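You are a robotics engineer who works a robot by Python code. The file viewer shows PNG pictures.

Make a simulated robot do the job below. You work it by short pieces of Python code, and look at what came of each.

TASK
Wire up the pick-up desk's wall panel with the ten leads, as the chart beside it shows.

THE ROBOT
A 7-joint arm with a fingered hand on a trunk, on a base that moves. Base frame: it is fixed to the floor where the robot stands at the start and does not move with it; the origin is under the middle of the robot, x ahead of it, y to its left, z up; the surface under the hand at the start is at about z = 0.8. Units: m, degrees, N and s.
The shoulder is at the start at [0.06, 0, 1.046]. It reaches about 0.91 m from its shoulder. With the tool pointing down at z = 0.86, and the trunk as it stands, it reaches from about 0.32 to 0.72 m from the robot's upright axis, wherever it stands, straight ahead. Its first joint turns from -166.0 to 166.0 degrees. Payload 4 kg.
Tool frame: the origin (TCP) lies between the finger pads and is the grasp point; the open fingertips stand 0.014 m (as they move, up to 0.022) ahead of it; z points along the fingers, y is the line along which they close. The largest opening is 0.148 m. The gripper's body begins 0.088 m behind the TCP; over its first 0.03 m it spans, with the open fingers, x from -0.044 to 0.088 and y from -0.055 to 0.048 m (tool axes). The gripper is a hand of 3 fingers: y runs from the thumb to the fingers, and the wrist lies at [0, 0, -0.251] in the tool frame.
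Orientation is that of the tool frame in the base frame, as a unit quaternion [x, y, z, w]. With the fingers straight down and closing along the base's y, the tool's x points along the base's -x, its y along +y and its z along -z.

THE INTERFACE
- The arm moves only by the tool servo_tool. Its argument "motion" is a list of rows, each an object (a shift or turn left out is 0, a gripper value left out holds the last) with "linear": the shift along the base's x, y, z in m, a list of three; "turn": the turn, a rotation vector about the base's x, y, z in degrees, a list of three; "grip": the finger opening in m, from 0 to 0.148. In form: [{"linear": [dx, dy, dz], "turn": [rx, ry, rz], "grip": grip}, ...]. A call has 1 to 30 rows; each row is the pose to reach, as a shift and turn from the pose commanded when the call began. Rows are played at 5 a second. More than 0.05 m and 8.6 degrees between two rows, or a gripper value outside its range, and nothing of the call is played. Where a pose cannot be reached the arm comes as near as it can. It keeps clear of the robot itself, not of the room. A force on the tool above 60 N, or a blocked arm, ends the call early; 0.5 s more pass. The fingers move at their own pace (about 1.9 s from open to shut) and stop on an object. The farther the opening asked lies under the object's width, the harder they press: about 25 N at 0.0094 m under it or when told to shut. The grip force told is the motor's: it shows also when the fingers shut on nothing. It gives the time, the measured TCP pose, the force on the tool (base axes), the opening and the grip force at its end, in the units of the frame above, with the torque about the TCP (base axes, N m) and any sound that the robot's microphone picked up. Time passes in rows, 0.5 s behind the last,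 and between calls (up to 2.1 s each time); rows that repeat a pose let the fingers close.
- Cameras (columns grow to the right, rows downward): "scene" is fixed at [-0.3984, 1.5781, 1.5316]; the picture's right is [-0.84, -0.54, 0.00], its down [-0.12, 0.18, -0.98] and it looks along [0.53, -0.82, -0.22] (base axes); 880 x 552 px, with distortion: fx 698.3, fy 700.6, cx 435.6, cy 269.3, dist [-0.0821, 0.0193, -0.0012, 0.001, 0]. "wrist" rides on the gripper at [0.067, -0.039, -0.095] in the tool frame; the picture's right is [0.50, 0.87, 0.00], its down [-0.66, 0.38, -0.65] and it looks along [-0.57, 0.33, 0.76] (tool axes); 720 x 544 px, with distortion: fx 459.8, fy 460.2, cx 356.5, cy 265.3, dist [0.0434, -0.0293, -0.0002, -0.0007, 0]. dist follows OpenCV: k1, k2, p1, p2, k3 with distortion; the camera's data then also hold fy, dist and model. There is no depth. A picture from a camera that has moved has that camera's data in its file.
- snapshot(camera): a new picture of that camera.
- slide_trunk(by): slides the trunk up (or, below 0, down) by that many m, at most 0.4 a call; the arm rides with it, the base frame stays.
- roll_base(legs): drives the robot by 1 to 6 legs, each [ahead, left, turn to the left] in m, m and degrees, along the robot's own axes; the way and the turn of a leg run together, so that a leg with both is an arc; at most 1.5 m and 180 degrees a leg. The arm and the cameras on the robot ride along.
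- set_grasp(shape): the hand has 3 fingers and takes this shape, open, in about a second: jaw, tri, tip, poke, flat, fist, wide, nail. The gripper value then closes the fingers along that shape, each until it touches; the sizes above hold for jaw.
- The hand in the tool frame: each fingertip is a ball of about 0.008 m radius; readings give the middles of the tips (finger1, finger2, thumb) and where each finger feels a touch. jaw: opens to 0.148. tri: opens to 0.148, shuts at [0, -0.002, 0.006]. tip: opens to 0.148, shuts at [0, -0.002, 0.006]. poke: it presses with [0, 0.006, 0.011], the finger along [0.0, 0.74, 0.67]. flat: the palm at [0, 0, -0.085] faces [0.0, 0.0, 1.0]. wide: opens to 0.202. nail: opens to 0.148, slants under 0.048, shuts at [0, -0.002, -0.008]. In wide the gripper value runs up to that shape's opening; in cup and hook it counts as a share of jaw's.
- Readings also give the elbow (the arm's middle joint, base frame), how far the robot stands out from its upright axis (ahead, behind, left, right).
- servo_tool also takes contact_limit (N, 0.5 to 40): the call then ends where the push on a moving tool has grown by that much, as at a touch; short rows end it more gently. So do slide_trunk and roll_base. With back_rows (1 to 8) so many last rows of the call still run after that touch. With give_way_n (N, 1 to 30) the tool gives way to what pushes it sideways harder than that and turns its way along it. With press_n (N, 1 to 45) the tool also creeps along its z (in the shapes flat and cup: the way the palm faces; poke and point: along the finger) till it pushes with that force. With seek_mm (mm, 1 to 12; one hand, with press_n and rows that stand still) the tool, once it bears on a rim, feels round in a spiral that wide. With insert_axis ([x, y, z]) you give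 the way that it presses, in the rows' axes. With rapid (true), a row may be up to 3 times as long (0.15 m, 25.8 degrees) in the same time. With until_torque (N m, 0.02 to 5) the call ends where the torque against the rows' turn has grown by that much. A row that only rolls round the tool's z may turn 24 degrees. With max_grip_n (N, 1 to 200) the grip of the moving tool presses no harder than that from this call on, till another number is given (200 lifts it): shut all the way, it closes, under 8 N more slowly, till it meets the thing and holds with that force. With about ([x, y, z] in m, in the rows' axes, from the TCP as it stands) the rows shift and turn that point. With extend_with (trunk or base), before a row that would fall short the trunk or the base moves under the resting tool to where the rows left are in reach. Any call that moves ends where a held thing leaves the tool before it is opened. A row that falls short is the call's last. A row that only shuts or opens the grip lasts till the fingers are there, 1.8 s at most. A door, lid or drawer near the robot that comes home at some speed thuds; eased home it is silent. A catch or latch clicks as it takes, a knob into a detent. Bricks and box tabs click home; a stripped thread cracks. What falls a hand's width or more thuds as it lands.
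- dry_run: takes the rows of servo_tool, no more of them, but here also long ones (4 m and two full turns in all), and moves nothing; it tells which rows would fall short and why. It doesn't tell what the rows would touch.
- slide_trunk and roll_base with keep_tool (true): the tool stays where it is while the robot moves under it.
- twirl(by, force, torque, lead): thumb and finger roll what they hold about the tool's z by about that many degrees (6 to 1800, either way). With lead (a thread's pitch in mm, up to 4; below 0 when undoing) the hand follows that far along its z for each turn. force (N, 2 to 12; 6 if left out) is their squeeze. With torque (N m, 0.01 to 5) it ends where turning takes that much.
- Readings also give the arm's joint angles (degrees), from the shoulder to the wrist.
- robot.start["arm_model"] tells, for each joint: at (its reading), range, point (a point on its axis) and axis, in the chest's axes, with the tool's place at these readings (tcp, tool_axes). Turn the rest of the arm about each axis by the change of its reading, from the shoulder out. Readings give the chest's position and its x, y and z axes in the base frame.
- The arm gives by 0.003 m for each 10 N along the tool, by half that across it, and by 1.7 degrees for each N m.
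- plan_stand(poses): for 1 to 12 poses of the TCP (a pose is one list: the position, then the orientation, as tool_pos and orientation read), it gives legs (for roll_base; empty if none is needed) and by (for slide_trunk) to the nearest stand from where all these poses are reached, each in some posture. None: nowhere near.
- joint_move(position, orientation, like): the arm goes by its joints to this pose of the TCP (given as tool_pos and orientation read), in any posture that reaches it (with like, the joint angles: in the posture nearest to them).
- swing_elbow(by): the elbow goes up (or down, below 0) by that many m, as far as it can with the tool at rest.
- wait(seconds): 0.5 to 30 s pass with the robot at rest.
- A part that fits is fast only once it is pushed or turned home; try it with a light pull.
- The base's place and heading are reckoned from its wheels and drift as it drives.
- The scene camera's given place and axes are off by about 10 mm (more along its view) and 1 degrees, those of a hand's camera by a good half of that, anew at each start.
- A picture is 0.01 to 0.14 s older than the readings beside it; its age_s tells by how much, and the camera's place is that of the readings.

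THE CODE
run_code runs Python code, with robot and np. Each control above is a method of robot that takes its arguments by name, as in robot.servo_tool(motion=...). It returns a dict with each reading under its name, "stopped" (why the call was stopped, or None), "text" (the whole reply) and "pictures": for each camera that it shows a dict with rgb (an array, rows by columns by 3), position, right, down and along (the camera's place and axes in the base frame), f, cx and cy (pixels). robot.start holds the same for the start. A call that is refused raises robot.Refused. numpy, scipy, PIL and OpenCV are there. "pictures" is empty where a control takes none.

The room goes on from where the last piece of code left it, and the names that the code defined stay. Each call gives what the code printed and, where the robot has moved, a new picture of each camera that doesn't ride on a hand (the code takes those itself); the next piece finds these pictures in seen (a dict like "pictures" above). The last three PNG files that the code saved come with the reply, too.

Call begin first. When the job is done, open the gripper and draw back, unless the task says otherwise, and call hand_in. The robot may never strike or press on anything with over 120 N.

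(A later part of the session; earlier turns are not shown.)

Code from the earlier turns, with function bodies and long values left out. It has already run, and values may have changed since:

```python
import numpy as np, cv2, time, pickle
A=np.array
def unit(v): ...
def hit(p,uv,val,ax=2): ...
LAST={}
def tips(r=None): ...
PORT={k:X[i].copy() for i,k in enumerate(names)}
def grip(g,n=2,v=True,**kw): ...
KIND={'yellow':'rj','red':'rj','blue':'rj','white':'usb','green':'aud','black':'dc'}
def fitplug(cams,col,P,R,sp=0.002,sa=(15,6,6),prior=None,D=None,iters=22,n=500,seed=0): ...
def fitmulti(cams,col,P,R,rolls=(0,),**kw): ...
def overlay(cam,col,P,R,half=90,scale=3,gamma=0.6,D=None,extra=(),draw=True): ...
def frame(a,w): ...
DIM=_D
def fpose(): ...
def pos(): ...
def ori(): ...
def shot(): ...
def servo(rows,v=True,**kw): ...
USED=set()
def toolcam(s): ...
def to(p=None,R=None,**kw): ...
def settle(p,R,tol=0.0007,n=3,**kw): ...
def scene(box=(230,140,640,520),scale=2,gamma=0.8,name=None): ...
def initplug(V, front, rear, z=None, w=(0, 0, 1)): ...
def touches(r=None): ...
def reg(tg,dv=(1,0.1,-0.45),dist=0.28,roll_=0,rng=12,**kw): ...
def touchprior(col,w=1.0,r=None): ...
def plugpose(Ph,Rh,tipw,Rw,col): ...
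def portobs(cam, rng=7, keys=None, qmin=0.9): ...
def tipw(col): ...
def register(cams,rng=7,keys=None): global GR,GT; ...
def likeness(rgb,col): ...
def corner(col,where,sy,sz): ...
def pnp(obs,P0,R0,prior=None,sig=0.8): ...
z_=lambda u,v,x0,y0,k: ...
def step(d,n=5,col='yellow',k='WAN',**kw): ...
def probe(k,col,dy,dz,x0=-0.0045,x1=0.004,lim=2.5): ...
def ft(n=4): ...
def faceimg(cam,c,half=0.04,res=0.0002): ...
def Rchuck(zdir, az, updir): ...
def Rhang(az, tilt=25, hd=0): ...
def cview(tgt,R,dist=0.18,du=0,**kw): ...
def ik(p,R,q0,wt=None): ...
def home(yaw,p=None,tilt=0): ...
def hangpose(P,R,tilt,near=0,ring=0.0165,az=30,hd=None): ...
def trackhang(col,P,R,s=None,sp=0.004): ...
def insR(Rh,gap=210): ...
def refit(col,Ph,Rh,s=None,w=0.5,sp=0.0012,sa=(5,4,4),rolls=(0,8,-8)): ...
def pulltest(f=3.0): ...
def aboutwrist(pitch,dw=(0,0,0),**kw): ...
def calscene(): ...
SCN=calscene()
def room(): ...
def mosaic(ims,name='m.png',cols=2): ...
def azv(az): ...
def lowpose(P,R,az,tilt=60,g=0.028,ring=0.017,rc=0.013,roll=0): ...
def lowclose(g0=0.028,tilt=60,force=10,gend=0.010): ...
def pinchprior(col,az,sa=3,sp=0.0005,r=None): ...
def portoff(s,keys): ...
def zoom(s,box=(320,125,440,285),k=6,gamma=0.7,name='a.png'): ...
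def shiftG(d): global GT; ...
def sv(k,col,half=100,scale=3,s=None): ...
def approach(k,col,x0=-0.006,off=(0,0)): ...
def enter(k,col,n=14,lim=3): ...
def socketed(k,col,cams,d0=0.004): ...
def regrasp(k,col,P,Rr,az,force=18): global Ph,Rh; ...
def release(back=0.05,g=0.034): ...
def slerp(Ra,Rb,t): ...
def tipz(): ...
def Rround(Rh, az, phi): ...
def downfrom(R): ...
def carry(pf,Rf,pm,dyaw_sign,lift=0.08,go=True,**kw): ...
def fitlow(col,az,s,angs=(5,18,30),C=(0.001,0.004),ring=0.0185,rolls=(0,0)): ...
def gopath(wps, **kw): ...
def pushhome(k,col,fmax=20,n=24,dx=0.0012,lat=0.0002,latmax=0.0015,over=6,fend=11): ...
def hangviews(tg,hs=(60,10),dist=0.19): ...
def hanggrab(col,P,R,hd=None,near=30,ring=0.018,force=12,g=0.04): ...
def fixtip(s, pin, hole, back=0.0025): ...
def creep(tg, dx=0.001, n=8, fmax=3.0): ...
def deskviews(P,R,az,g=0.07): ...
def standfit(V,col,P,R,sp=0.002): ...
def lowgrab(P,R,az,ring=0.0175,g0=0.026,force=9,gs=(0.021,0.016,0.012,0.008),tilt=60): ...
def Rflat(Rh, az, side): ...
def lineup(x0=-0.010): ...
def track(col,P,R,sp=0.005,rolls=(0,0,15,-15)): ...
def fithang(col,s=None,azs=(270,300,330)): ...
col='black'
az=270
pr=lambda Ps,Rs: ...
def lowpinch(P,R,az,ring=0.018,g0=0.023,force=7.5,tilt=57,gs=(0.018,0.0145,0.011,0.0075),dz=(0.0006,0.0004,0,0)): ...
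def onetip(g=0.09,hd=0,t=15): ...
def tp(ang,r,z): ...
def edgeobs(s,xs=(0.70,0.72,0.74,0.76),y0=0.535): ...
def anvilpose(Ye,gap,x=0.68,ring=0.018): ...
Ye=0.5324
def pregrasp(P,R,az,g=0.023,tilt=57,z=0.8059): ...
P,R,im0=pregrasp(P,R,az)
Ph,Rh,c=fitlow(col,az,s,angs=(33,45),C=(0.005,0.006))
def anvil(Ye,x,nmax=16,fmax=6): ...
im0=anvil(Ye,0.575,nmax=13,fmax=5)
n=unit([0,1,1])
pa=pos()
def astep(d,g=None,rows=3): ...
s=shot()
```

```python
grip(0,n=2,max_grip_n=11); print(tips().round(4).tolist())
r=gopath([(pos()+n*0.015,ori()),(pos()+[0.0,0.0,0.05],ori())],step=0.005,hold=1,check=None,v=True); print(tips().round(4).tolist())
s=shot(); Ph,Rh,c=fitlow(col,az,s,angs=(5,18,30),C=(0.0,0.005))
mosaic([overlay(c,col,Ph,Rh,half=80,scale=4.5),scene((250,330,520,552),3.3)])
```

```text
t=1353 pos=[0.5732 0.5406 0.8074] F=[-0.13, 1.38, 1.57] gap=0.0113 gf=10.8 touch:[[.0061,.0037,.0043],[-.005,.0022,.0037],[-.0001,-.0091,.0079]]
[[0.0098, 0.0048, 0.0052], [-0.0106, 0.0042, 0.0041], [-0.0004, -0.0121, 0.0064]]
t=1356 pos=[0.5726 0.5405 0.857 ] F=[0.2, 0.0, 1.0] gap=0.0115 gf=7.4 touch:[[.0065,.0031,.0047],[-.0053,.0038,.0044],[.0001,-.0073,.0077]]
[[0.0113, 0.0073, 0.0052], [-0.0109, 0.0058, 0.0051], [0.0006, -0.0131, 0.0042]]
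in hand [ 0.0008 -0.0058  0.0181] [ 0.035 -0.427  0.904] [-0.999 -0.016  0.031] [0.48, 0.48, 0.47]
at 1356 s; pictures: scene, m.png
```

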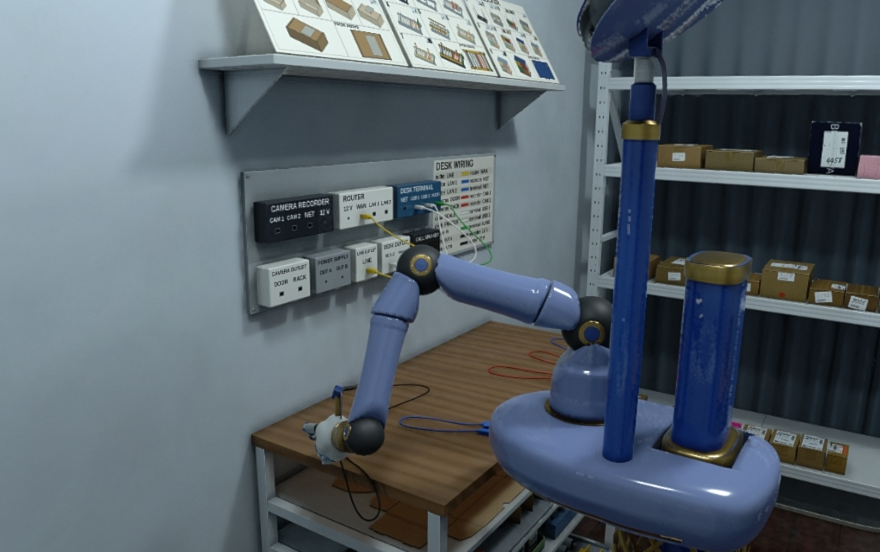

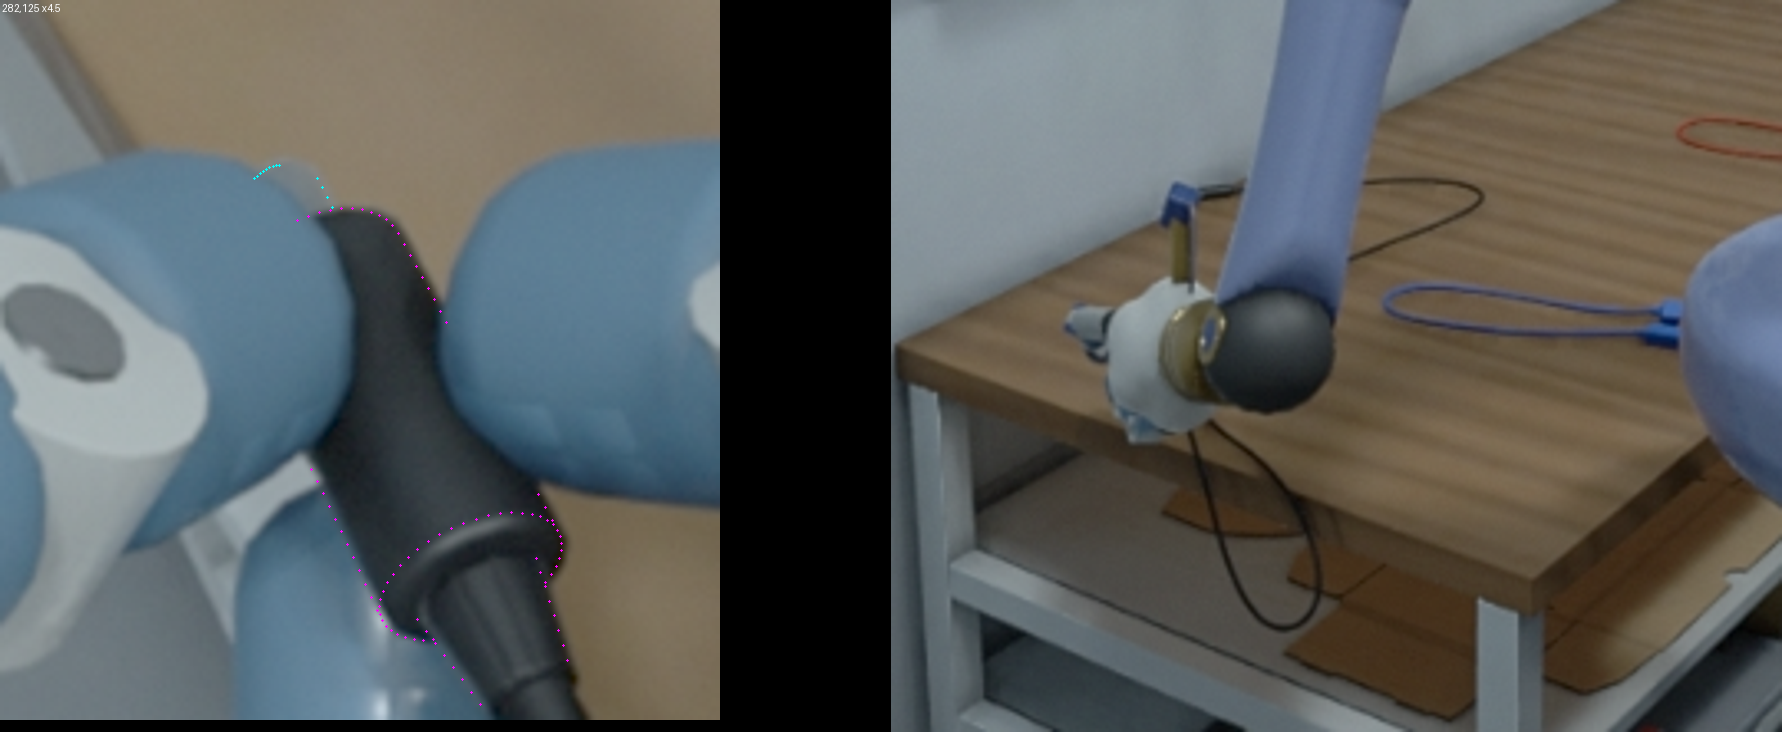

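```python
grip(0,n=2,max_grip_n=15)
K='R12'; p0,R0=fpose()
Rt=Rround(Rh,az,-40); Rw=Rt@Rh
pf,Rf=plugpose(Ph,Rh,PORT[K]+[-0.025,0,0],Rw,col)
r=gopath([(A([0.58,0.50,1.0]),R0),(A([0.60,0.44,1.29]),Rf),(A([0.62,0.28,1.30]),Rf),(pf,Rf)],step=0.02,hold=3,v=True); print(LAST['joint angles'])
s=shot(); Ph,Rh,c=fitlow(col,az,s,angs=(5,18,30),C=(0.0,0.005),ring=0.015); d=portoff(s,[K,'LAN1','C12'])
mosaic([overlay(c,col,Ph,Rh,half=110,scale=3.5),scene((250,150,520,450),3)])
```

```text
t=1357 pos=[0.573  0.5406 0.8572] F=[-0.41, -0.08, -0.26] gap=0.0117 gf=9.9 touch:[[.0058,.0022,.0042],[-.005,.0039,.0043],[.0006,-.0073,.0069]]
t=1365 pos=[0.6967 0.2344 1.2811] F=[0.06, -0.14, -0.09] gap=0.0108 gf=11.0 touch:[[.0051,.0045,.0056],[-.005,.0038,.0042],[.0006,-.0062,.0059]]
[18.5, 11.5, 15.8, 103.7, 69.1, -12.6, 69.9]
in hand [ 0.0011 -0.0027  0.018 ] [ 0.05  -0.272  0.961] [-0.999 -0.02   0.047] [0.38, 0.38, 0.38]
port offsets {'R12': array([-3.6, -1.5])}
at 1368 s; pictures: scene, m.png
```

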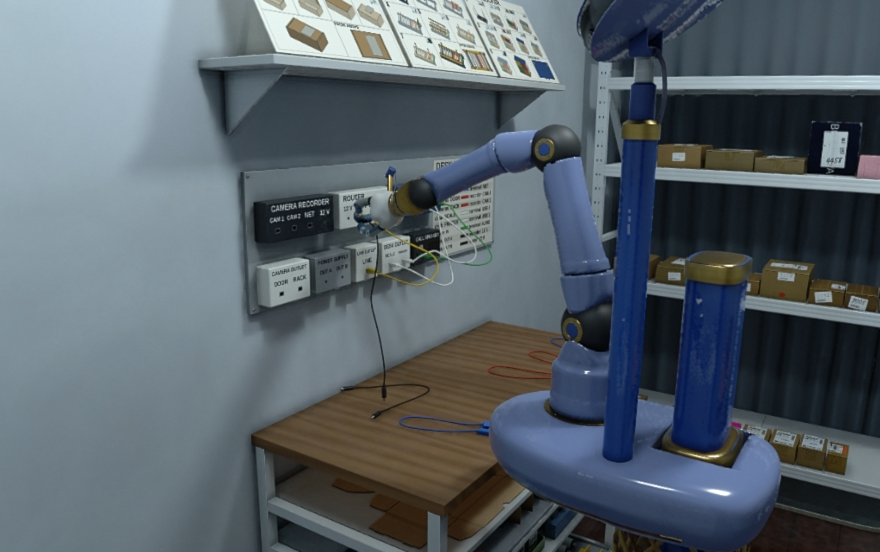

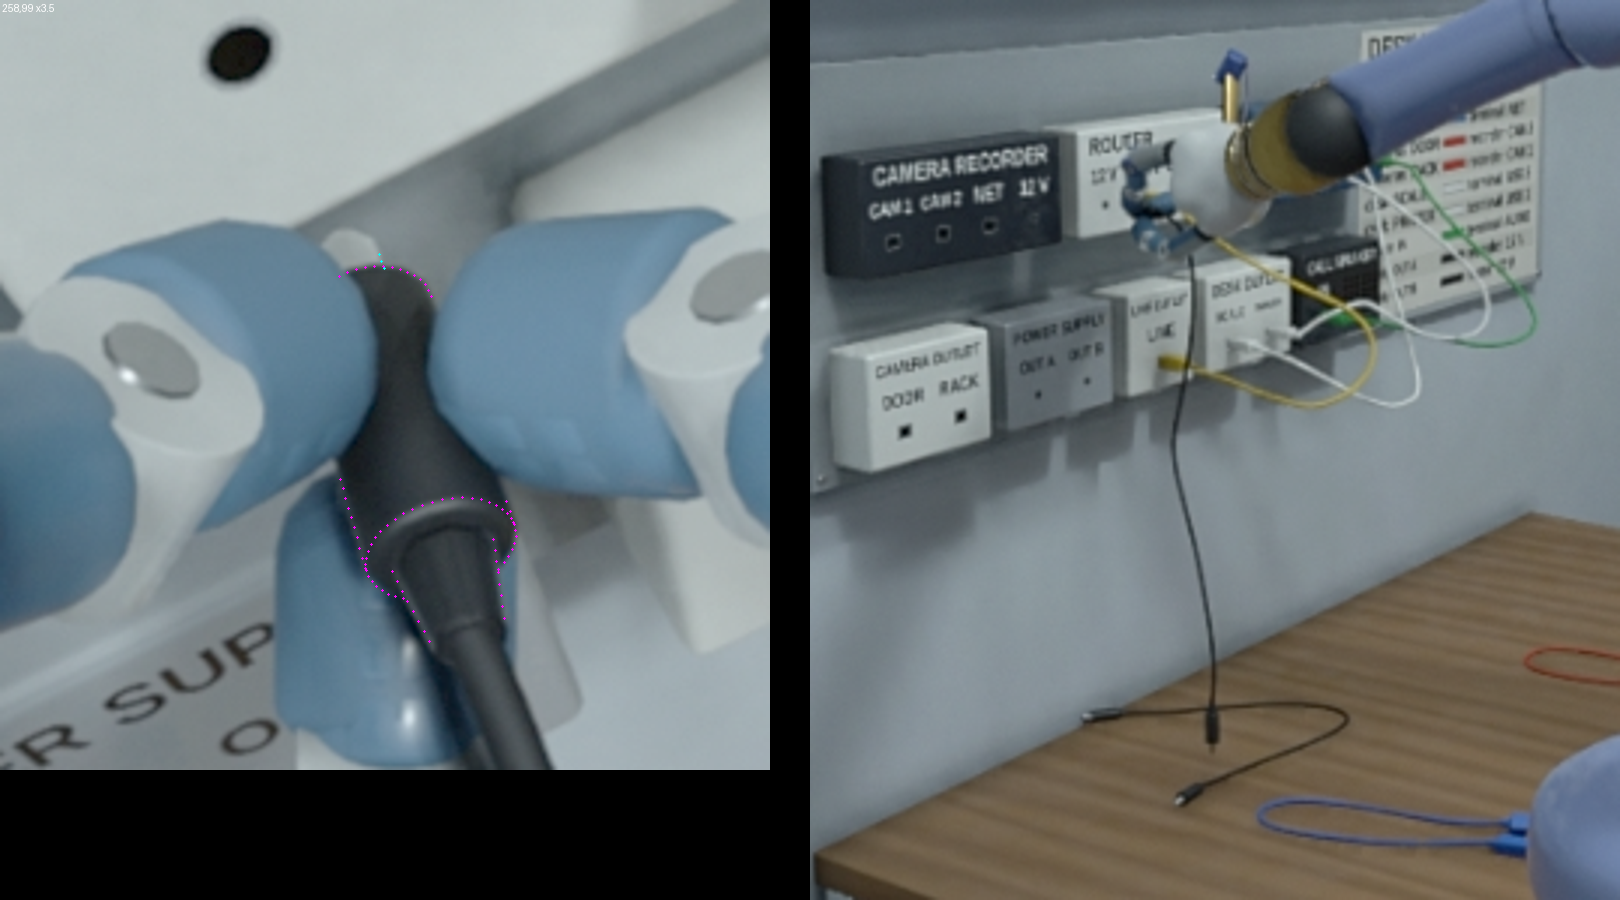

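```python
shiftG(d[K]); Rw=Rround(Rh,az,-40)@Rh
tg,im1=lineup(-0.012)
creep(tg,n=12,fmax=3.5)
s=shot(); mosaic([im1,sv(K,col,s=s,half=75,scale=5)])
```

```text
tip-port [-14.1   0.4  -0.2]
port offsets {'R12': array([ 0.2, -0.6])}
-3.4,-0.8,0.1:0.3 | -1.8,0.2,0.9:-0.1 | -1.2,-0.3,1.0:1.9 | -0.9,0.5,1.1:1.8 | 0.3,1.2,2.1:3.2 | 0.6,1.6,1.4:3.6
at 1379 s; pictures: scene, m.png
```

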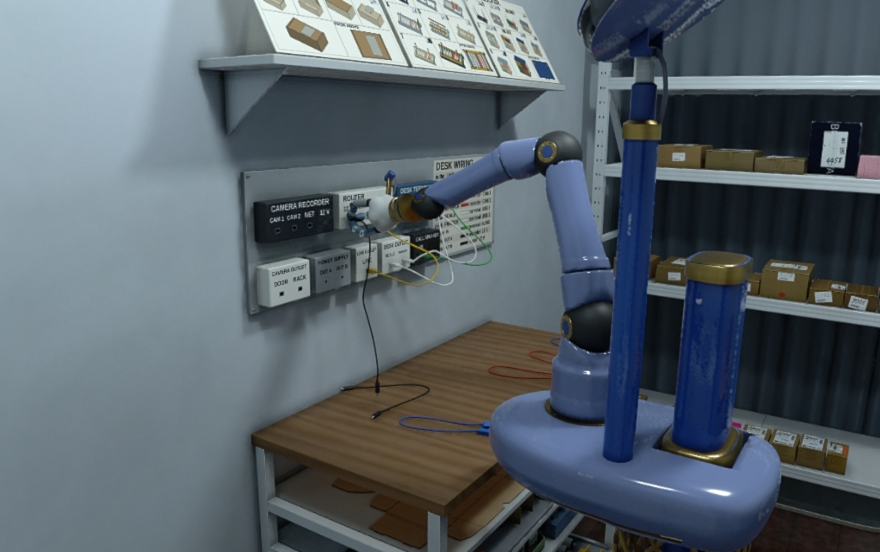

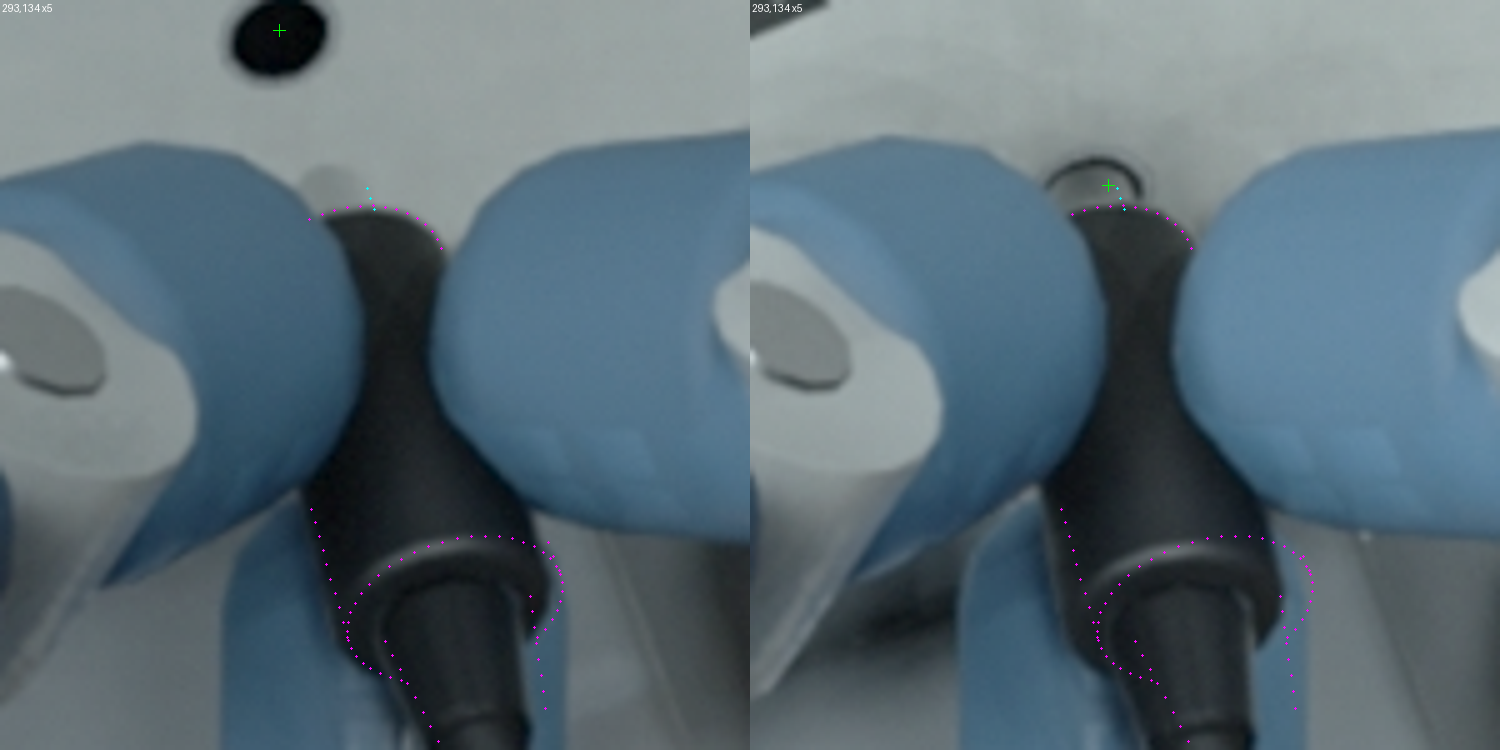

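```python
ok=pushhome(K,col,fmax=15,n=16,over=3,fend=12)
s=shot(); sv(K,col,s=s,half=75,scale=5).save('a.png')
```

```text
0.7:5(-0.4,2.7) | 2.5:6(0.1,1.4) | 2.7:6(1.2,0.8) | 3.9:8(0.7,0.6) | 4.4:10(0.6,0.5) | 5.0:12(-0.4,-0.1) | 5.4:13(-0.1,0.6) | 7.1:11(0.3,0.3) | 8.3:10(0.5,0.0) heard: snap | 8.7:13(0.4,-0.2)
t=1390 pos=[0.729  0.2357 1.2844] F=[-12.94, 0.42, -0.23] gap=0.0119 gf=14.7 touch:[[.0054,.0023,.0049],[-.0054,.0042,.0034],[.0004,-.0063,.0044]]
at 1390 s; pictures: scene, a.png
```

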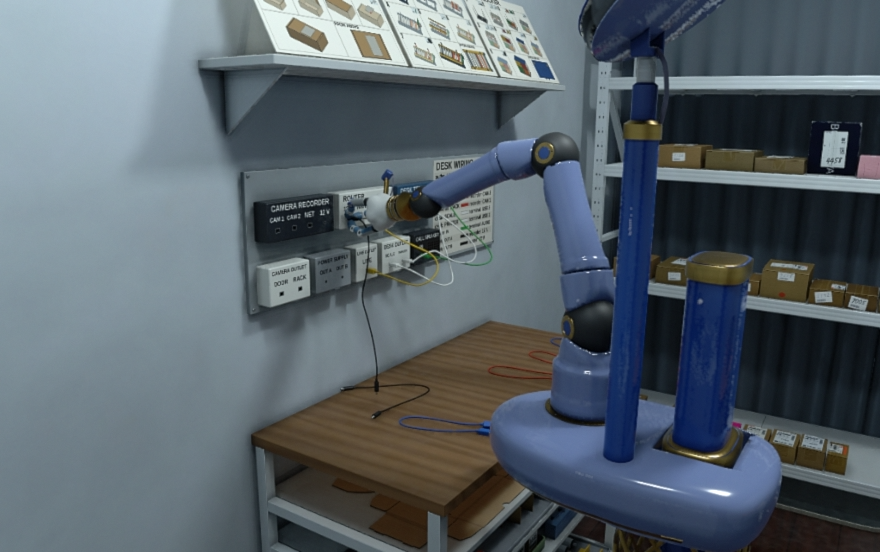

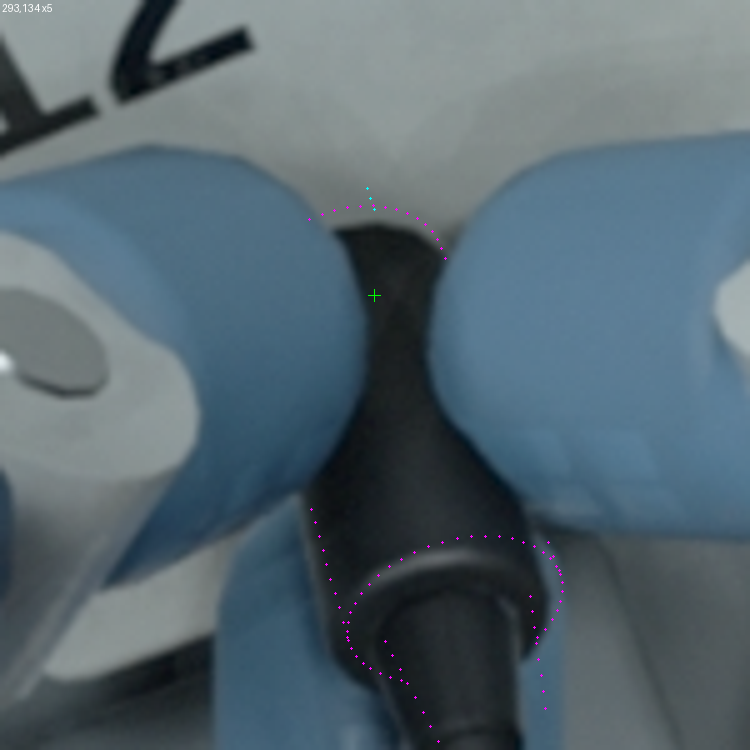

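```python
pulltest(2.0); r=release(back=0.06,g=0.036); USED.add(K)
s=shot(); Ps,Rs=socketed(K,col,[s]); im1=overlay(s,col,Ps,Rs,half=90,scale=3.5)
r=to(pos()+[-0.06,0.02,0.01],step=0.01,contact_limit=2.5,v=True)
aboutwrist(45,dw=(-0.02,0.03,0.0),v=True)
home(10,p=[0.46,0.33,1.03]); scene((300,300,450,450),4); 
im2=scene((300,320,440,440),5)
mosaic([im1,im2])
```

```text
pull -1.5:-8.5 | -1.5:-3.2 | -1.7:-2.0 | -2.2:1.4 | -2.2:3.3
t=1401 pos=[0.6669 0.2354 1.2825] F=[-0.4, -0.4, -1.1] gap=0.0352 gf=0.1
R12 shoulder-port [ 1.6  0.4 -0.1] [ 1.   -0.06  0.04]
t=1404 pos=[0.6062 0.2552 1.2927] F=[-0.3, -0.3, 0.1] gap=0.0352 gf=0.0
t=1407 pos=[0.472  0.2856 1.1401] F=[-0.1, -0.2, -0.1] gap=0.0351 gf=0.1
t=1411 pos=[0.4598 0.3293 1.03  ] F=[0.3, -0.1, -0.4] gap=0.0351 gf=0.1 [3.0, 16.1, 2.6, 114.4, -0.9, 49.6, -101.3]
at 1411 s; pictures: scene, m.png
```

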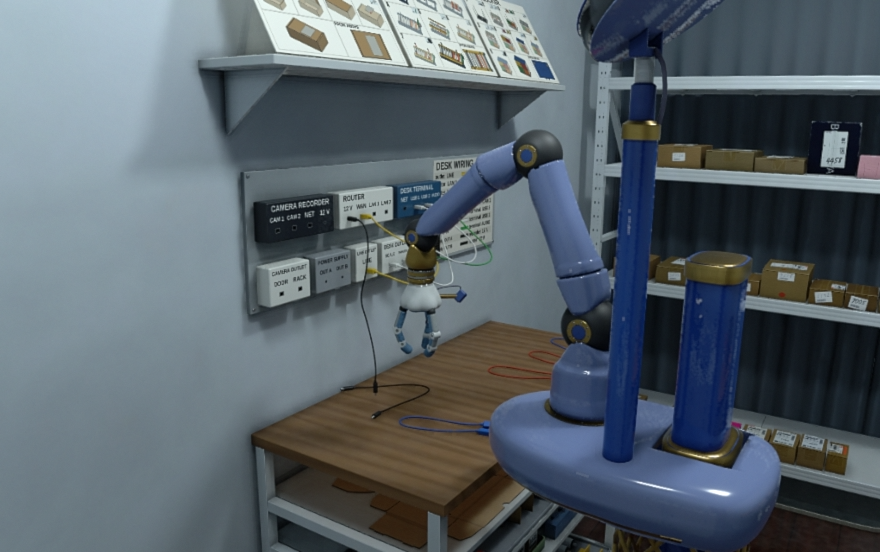

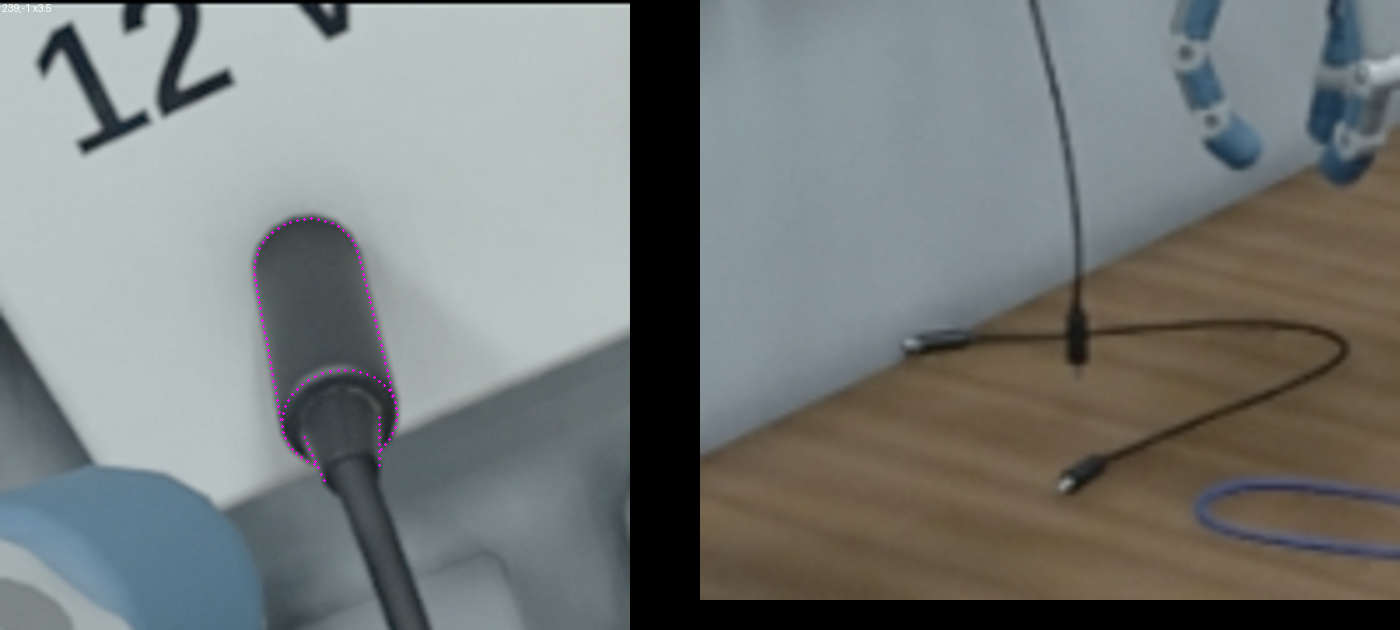

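```python
c=reg([0.748,0.36,1.21],dv=(1,0.1,-0.35),dist=0.34,grip=0.13)
home(10,p=[0.46,0.33,1.0])
tg=hit(SCN,(375.3,392.5),0.835); print(tg)
V=[cview(tg+[0,0,0.008],Rhang(30,35,h),0.215,grip=0.09) for h in (-50,5)]
mosaic([zoom(v,(260,150,500,400),3.5,name=None) for v in V])
```

```text
register ['OUTB', 'C12', 'RACK', 'OUTA', 'CAM1', 'CAM2', 'DOOR'] [ 2.46  0.06 -2.08  0.24] max res 0.3
t=1416 pos=[0.4593 0.3293 1.0002] F=[0.3, -0.7, -0.5] gap=0.1281 gf=0.1 [1.0, 18.7, 0.4, 116.6, 0.2, 44.6, -101.5]
[0.6665 0.2333 0.835 ]
at 1420 s; pictures: scene, m.png
```

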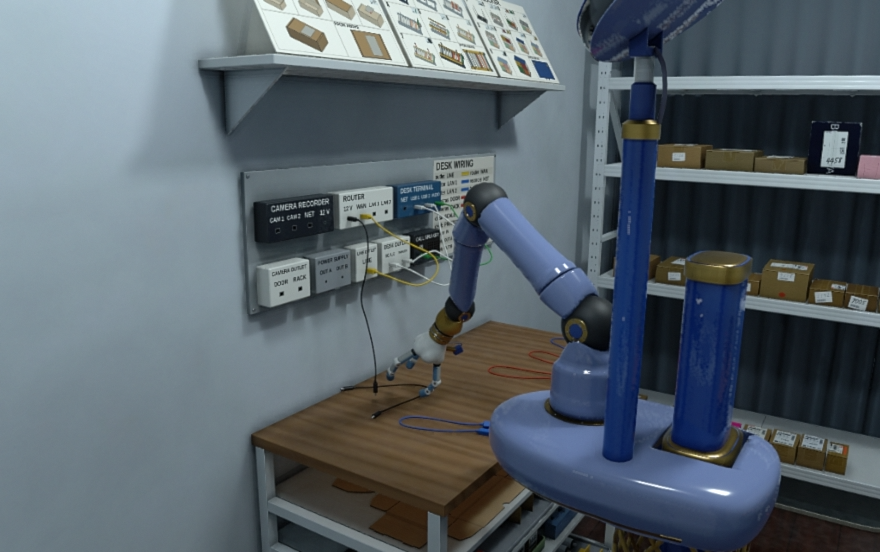

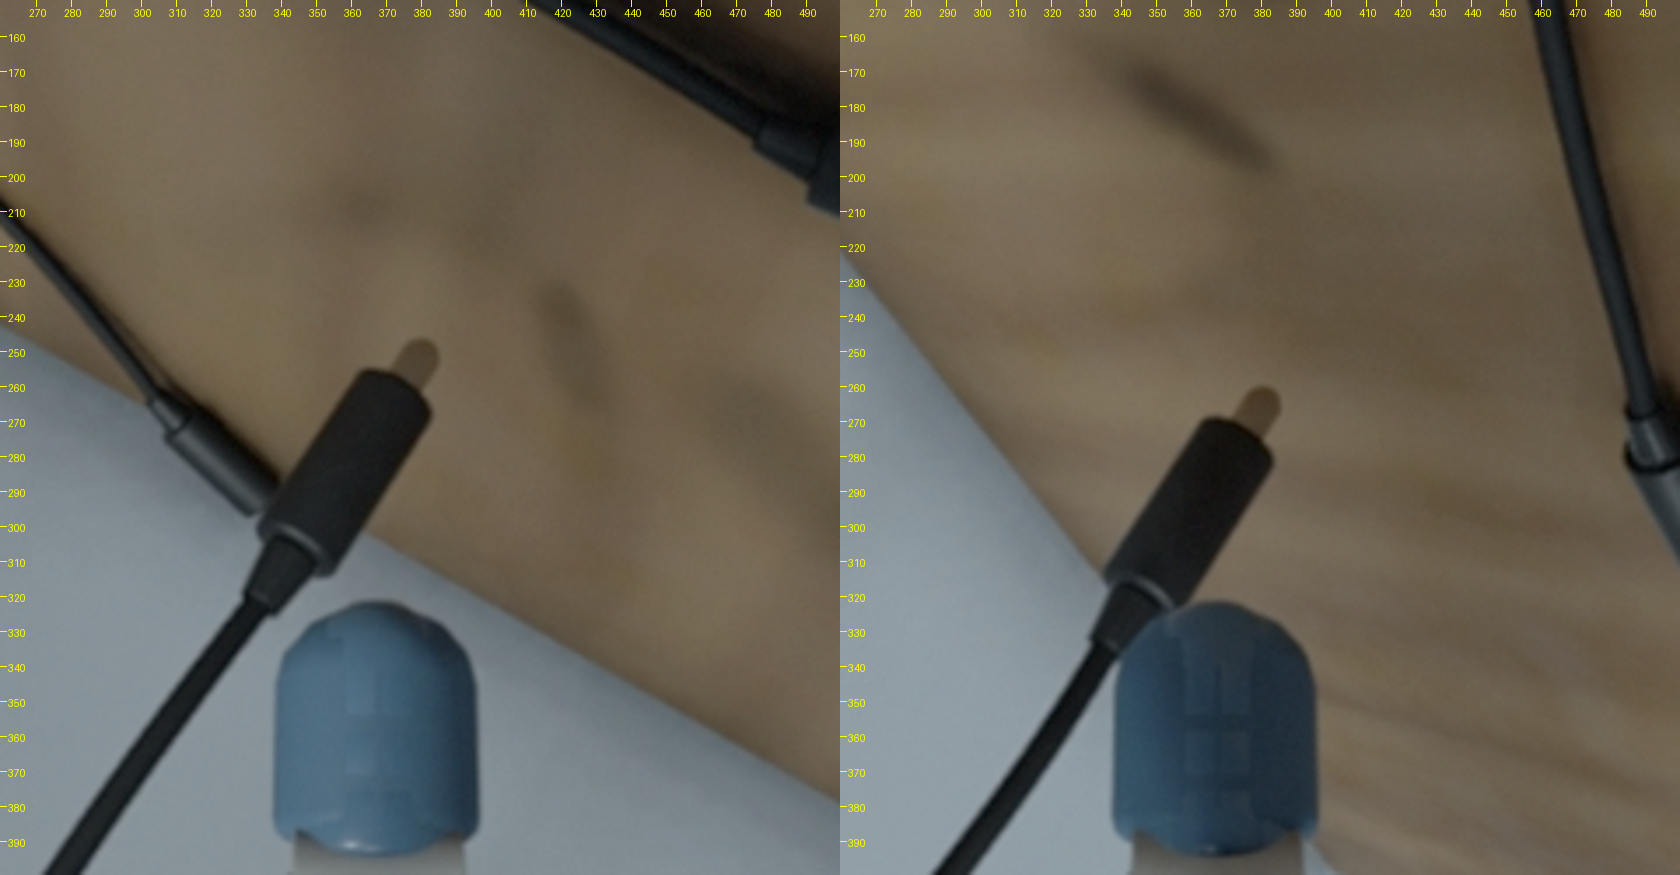

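```python
P,R=initplug(V,[(372,262),(373,276)],[(343,307),(345,321)],w=(0,1,0))
P,R,s_,n_=fitmulti(V,col,P,R,rolls=(0,0,0),sp=0.0015,sa=(2,3,3)); print(P,R[:,0],s_/n_)
h=0; pg,Rg,_=hangpose(P,R,26,hd=h,ring=0.018)
to(pg-[0.04,0,0],Rg,grip=0.045,hold=1)
im0=hanggrab(col,P,R,hd=h,force=14)
def fitround(s,P0,R0,sp=0.0015):
    c=toolcam(s); P1,R1,s_,n=fitmulti([c],col,P0,R0,rolls=(0,0,0),prior=touchprior(col,0.5),sp=sp,sa=(2,7,7)); print('in hand',P1,R1[:,0].round(3),round(s_/n,2)); return P1,R1,c
Ph,Rh,c=fitround(shot(),A([0.002,0,0.023]),frame([0.1,0.05,1],[1,0,0]))
mosaic([im0,overlay(c,col,Ph,Rh,half=80,scale=4)])
```

```text
[0.6613 0.2405 0.8417] [ 0.0183  0.0055 -0.9998] 0.5265794004594018
shift [ 0.5  0.1 -0.5] 0.47
t=1426 pos=[0.6598 0.2408 0.8648] F=[-0.05, -0.05, 0.04] gap=0.0094 gf=14.0 touch:[[.0033,.0023,.0063],[-.0073,.0028,.0046],[-.0007,-.0064,.0038]]
in hand [0.0013 0.0027 0.0241] [0.194 0.178 0.965] 0.37
at 1426 s; pictures: scene, m.png
```

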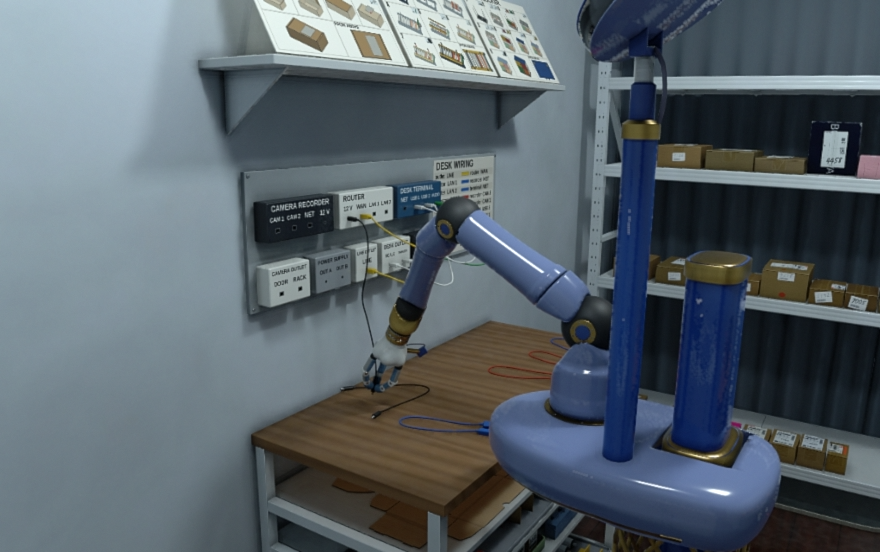

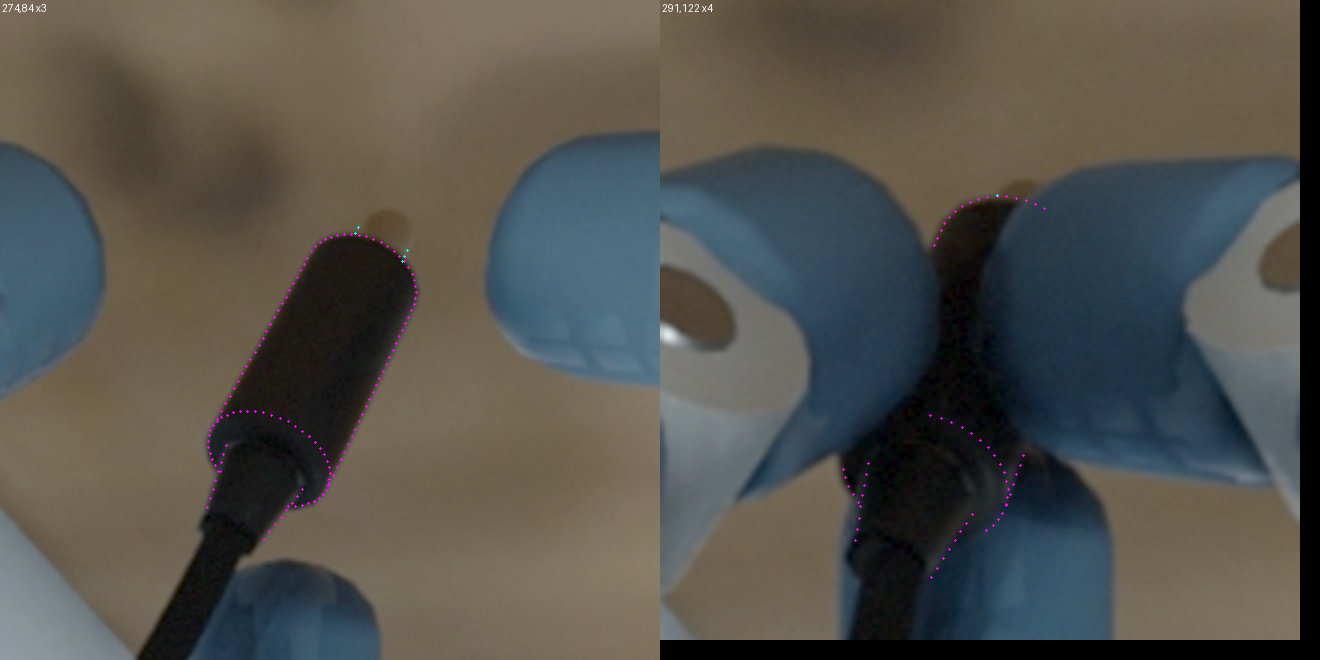

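```python
K='OUTB'
Rw=Rround(Rh,210,35)@Rh
pf,Rf=plugpose(Ph,Rh,PORT[K]+[-0.028,0,0],Rw,col); p0,R0=fpose(); print(pf)
wps=[(A([0.66,0.26,0.93]),R0),(A([0.66,0.29,1.02]),slerp(R0,Rf,0.45)),(A([0.665,0.30,1.10]),slerp(R0,Rf,0.85)),(A([0.675,0.29,1.135]),Rf),(pf,Rf)]
gopath(wps,hold=2,v=True,step=0.018); print(LAST['joint angles'])
s=shot(); Ph,Rh,c=fitround(s,Ph,Rh); d=portoff(s,[K,'OUTA'])
mosaic([overlay(c,col,Ph,Rh,half=110,scale=3.5),scene((250,150,480,340),4)])
```

```text
[0.6865 0.2627 1.132 ]
t=1431 pos=[0.6867 0.2609 1.1329] F=[0.25, -0.13, -0.1] gap=0.0077 gf=9.9 touch:[[.0023,.0008,.0066],[-.0077,.0035,.0062],[-.0016,-.0065,.0052]]
[-19.7, 43.4, -27.0, 121.4, 12.8, -78.4, -69.5]
in hand [-0.0024  0.0014  0.0267] [0.052 0.104 0.993] 0.42
port offsets {'OUTB': array([0.1, 1.4])}
at 1431 s; pictures: scene, m.png
```

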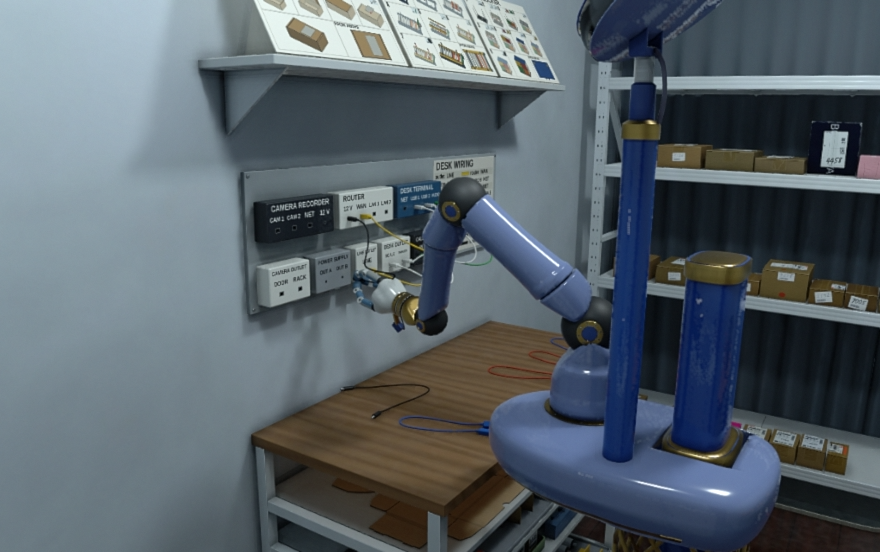

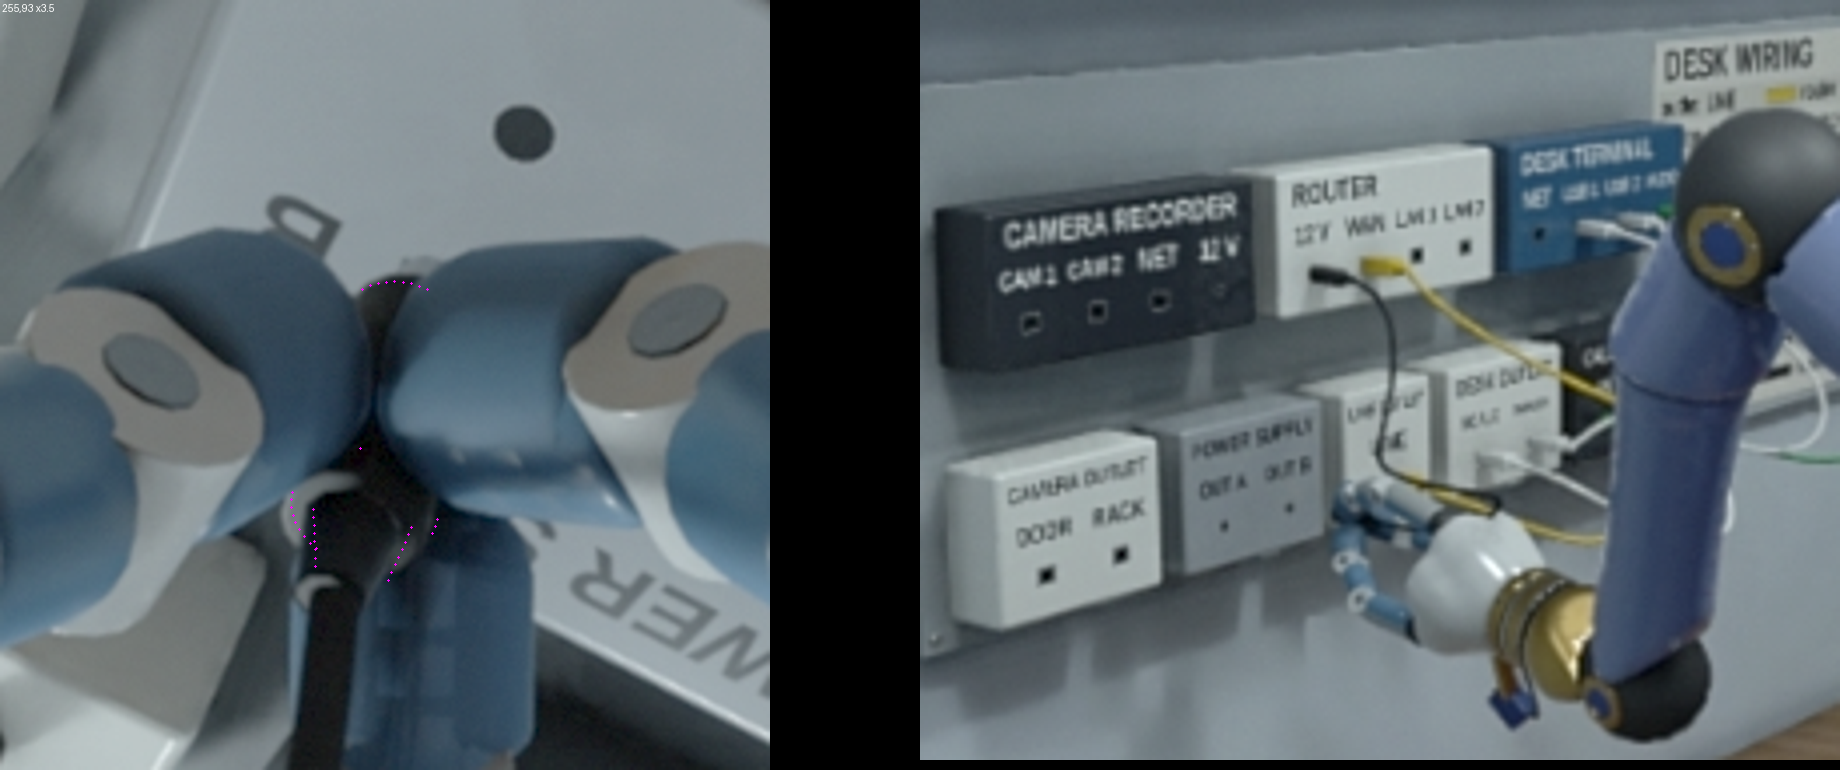

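```python
tp=touchprior(col,0.3); out=[]
for P0,a in [((0,0.002,0.024),(0.15,0.12,1)),((0.001,0.0025,0.023),(0.2,0.15,1)),((-0.001,0.002,0.025),(0.1,0.15,1))]:
    o=fitplug([c],col,A(P0),frame(a,[1,0,0]),sp=0.0008,sa=(2,3,3),prior=lambda Ps,Rs:tp(Ps,Rs)+((Ps[:,2]-0.024)/0.0015)**2); out.append(o); print(o[0],o[1][:,0].round(3),o[2])
o=max(out,key=lambda o:o[2])
mosaic([overlay(c,col,o[0],o[1],half=65,scale=6),zoom(s,(310,145,440,280),6,name=None,gamma=0.55)])
```

```text
[-0.001  -0.0005  0.0238] [ 0.105 -0.043  0.994] 23.999753394794194
[-0.001   0.0013  0.0249] [0.098 0.08  0.992] 20.859904123248466
[-0.001   0.0013  0.0249] [0.098 0.079 0.992] 20.843361042397735
at 1431 s; pictures: m.png
```

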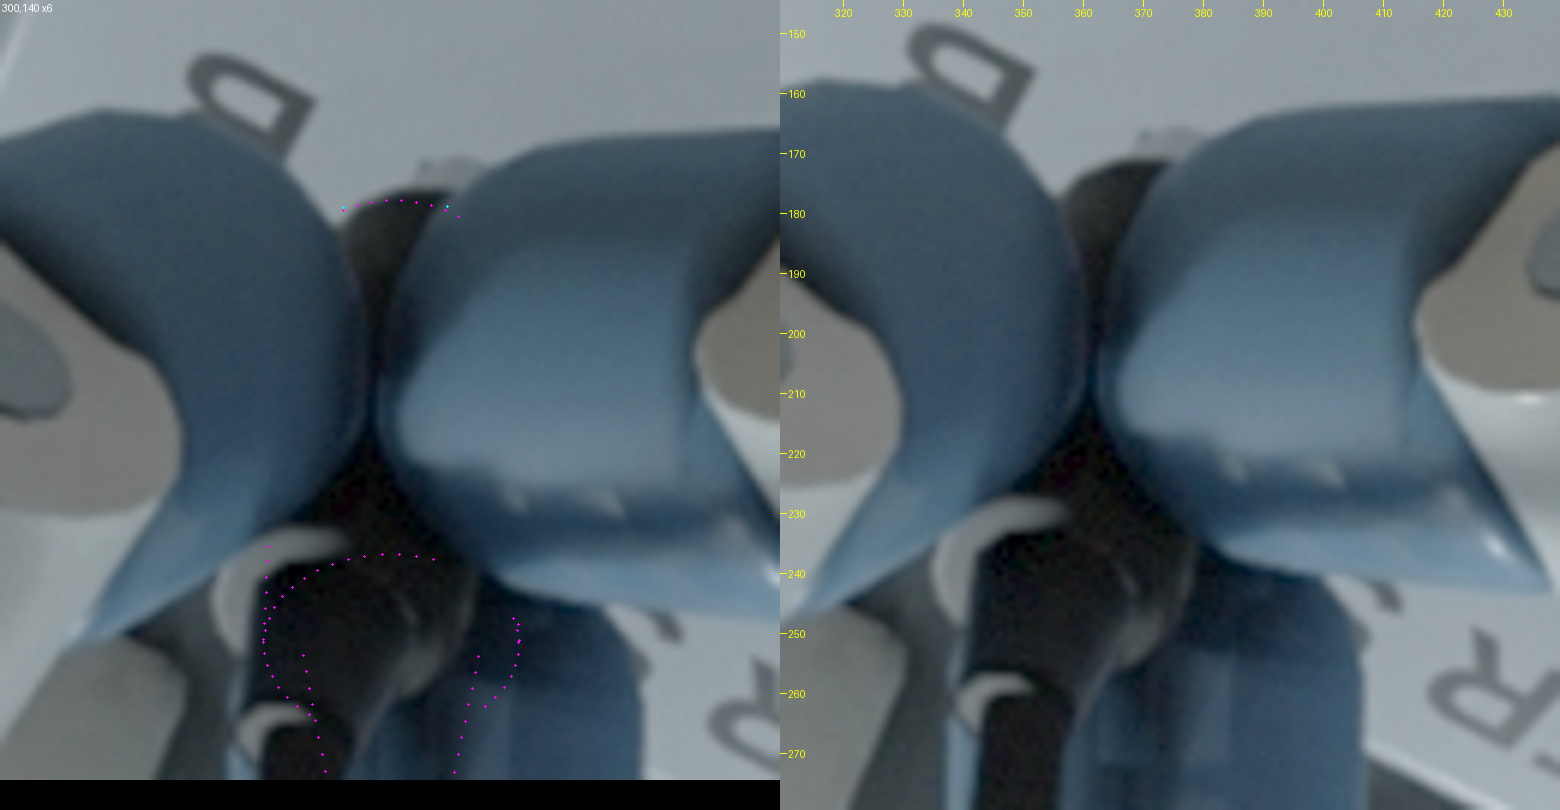

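```python
def pnpround(c,rear,boot,front,pin,P0,R0,z0=0.024,sz=0.0015):
    D=DIM[KIND[col]]; tp=touchprior(col,0.5)
    obs=[(c,A([x,0,0]),uv) for x,uv in ((-D['L'],rear),(-D['L']-0.008,boot),(0,front),(D['T']-D['tw']/2,pin)) if uv is not None]
    P1,R1=pnp(obs,P0,R0,lambda Ps,Rs:tp(Ps,Rs)+((Ps[:,2]-z0)/sz)**2); print(P1,R1[:,0].round(3)); return P1,R1
Ph,Rh=pnpround(c,(356.5,242),(348.5,265),(373,183),(377,173),A([0,0.002,0.024]),frame([0.15,0.12,1],[1,0,0]))
overlay(c,col,Ph,Rh,half=65,scale=6).save('a.png')
```

```text
pnp res [-0.9  0.7  0.7 -0.8  0.1  1.8  0.1 -1.6]
[0.0007 0.0013 0.0248] [0.211 0.116 0.971]
at 1431 s; pictures: a.png
```

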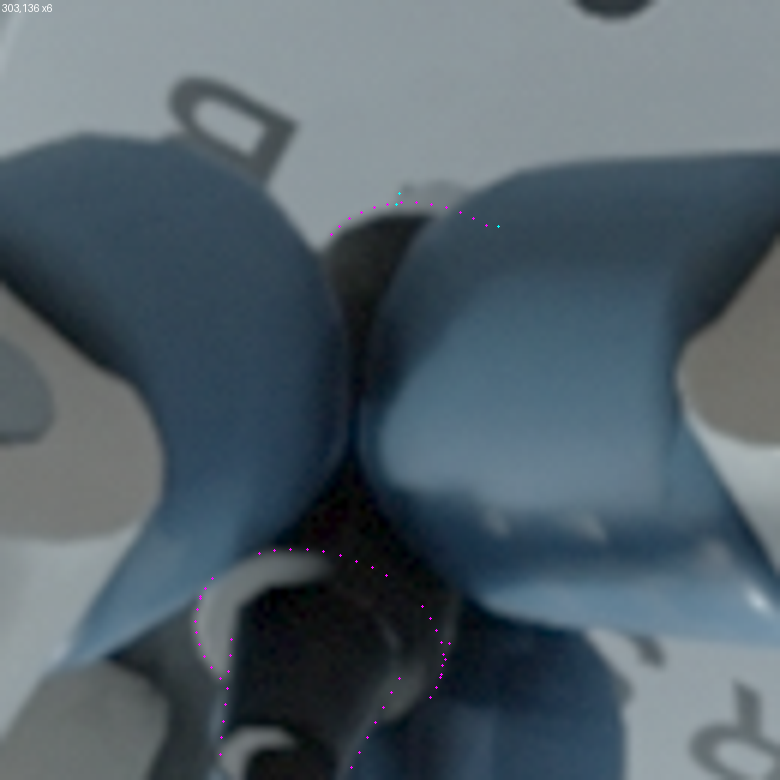

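```python
Ph,Rh=pnpround(c,(356.5,242),(348.5,265),(373,185.5),(377,176.5),Ph,Rh)
shiftG(d[K]); Rw=Rround(Rh,210,35)@Rh
tg,im1=lineup(-0.012)
creep(tg,n=12,fmax=3.5)
s=shot(); mosaic([im1,sv(K,col,s=s,half=75,scale=5)])
```

```text
pnp res [-0.8  1.1  0.6 -1.1  0.1  1.9  0.1 -1.8]
[0.0001 0.0017 0.0246] [0.179 0.134 0.975]
tip-port [-12.6  -0.1  -0.2]
port offsets {}
-2.4,0.3,-0.4:0.4 | -0.8,0.3,0.6:0.0 | 0.2,0.5,-0.2:0.3 | 0.2,0.4,-0.9:0.3 | 1.4,0.1,0.1:2.1 | 1.8,0.1,-0.2:2.6 | 2.0,0.3,-0.4:3.8
at 1438 s; pictures: scene, m.png
```

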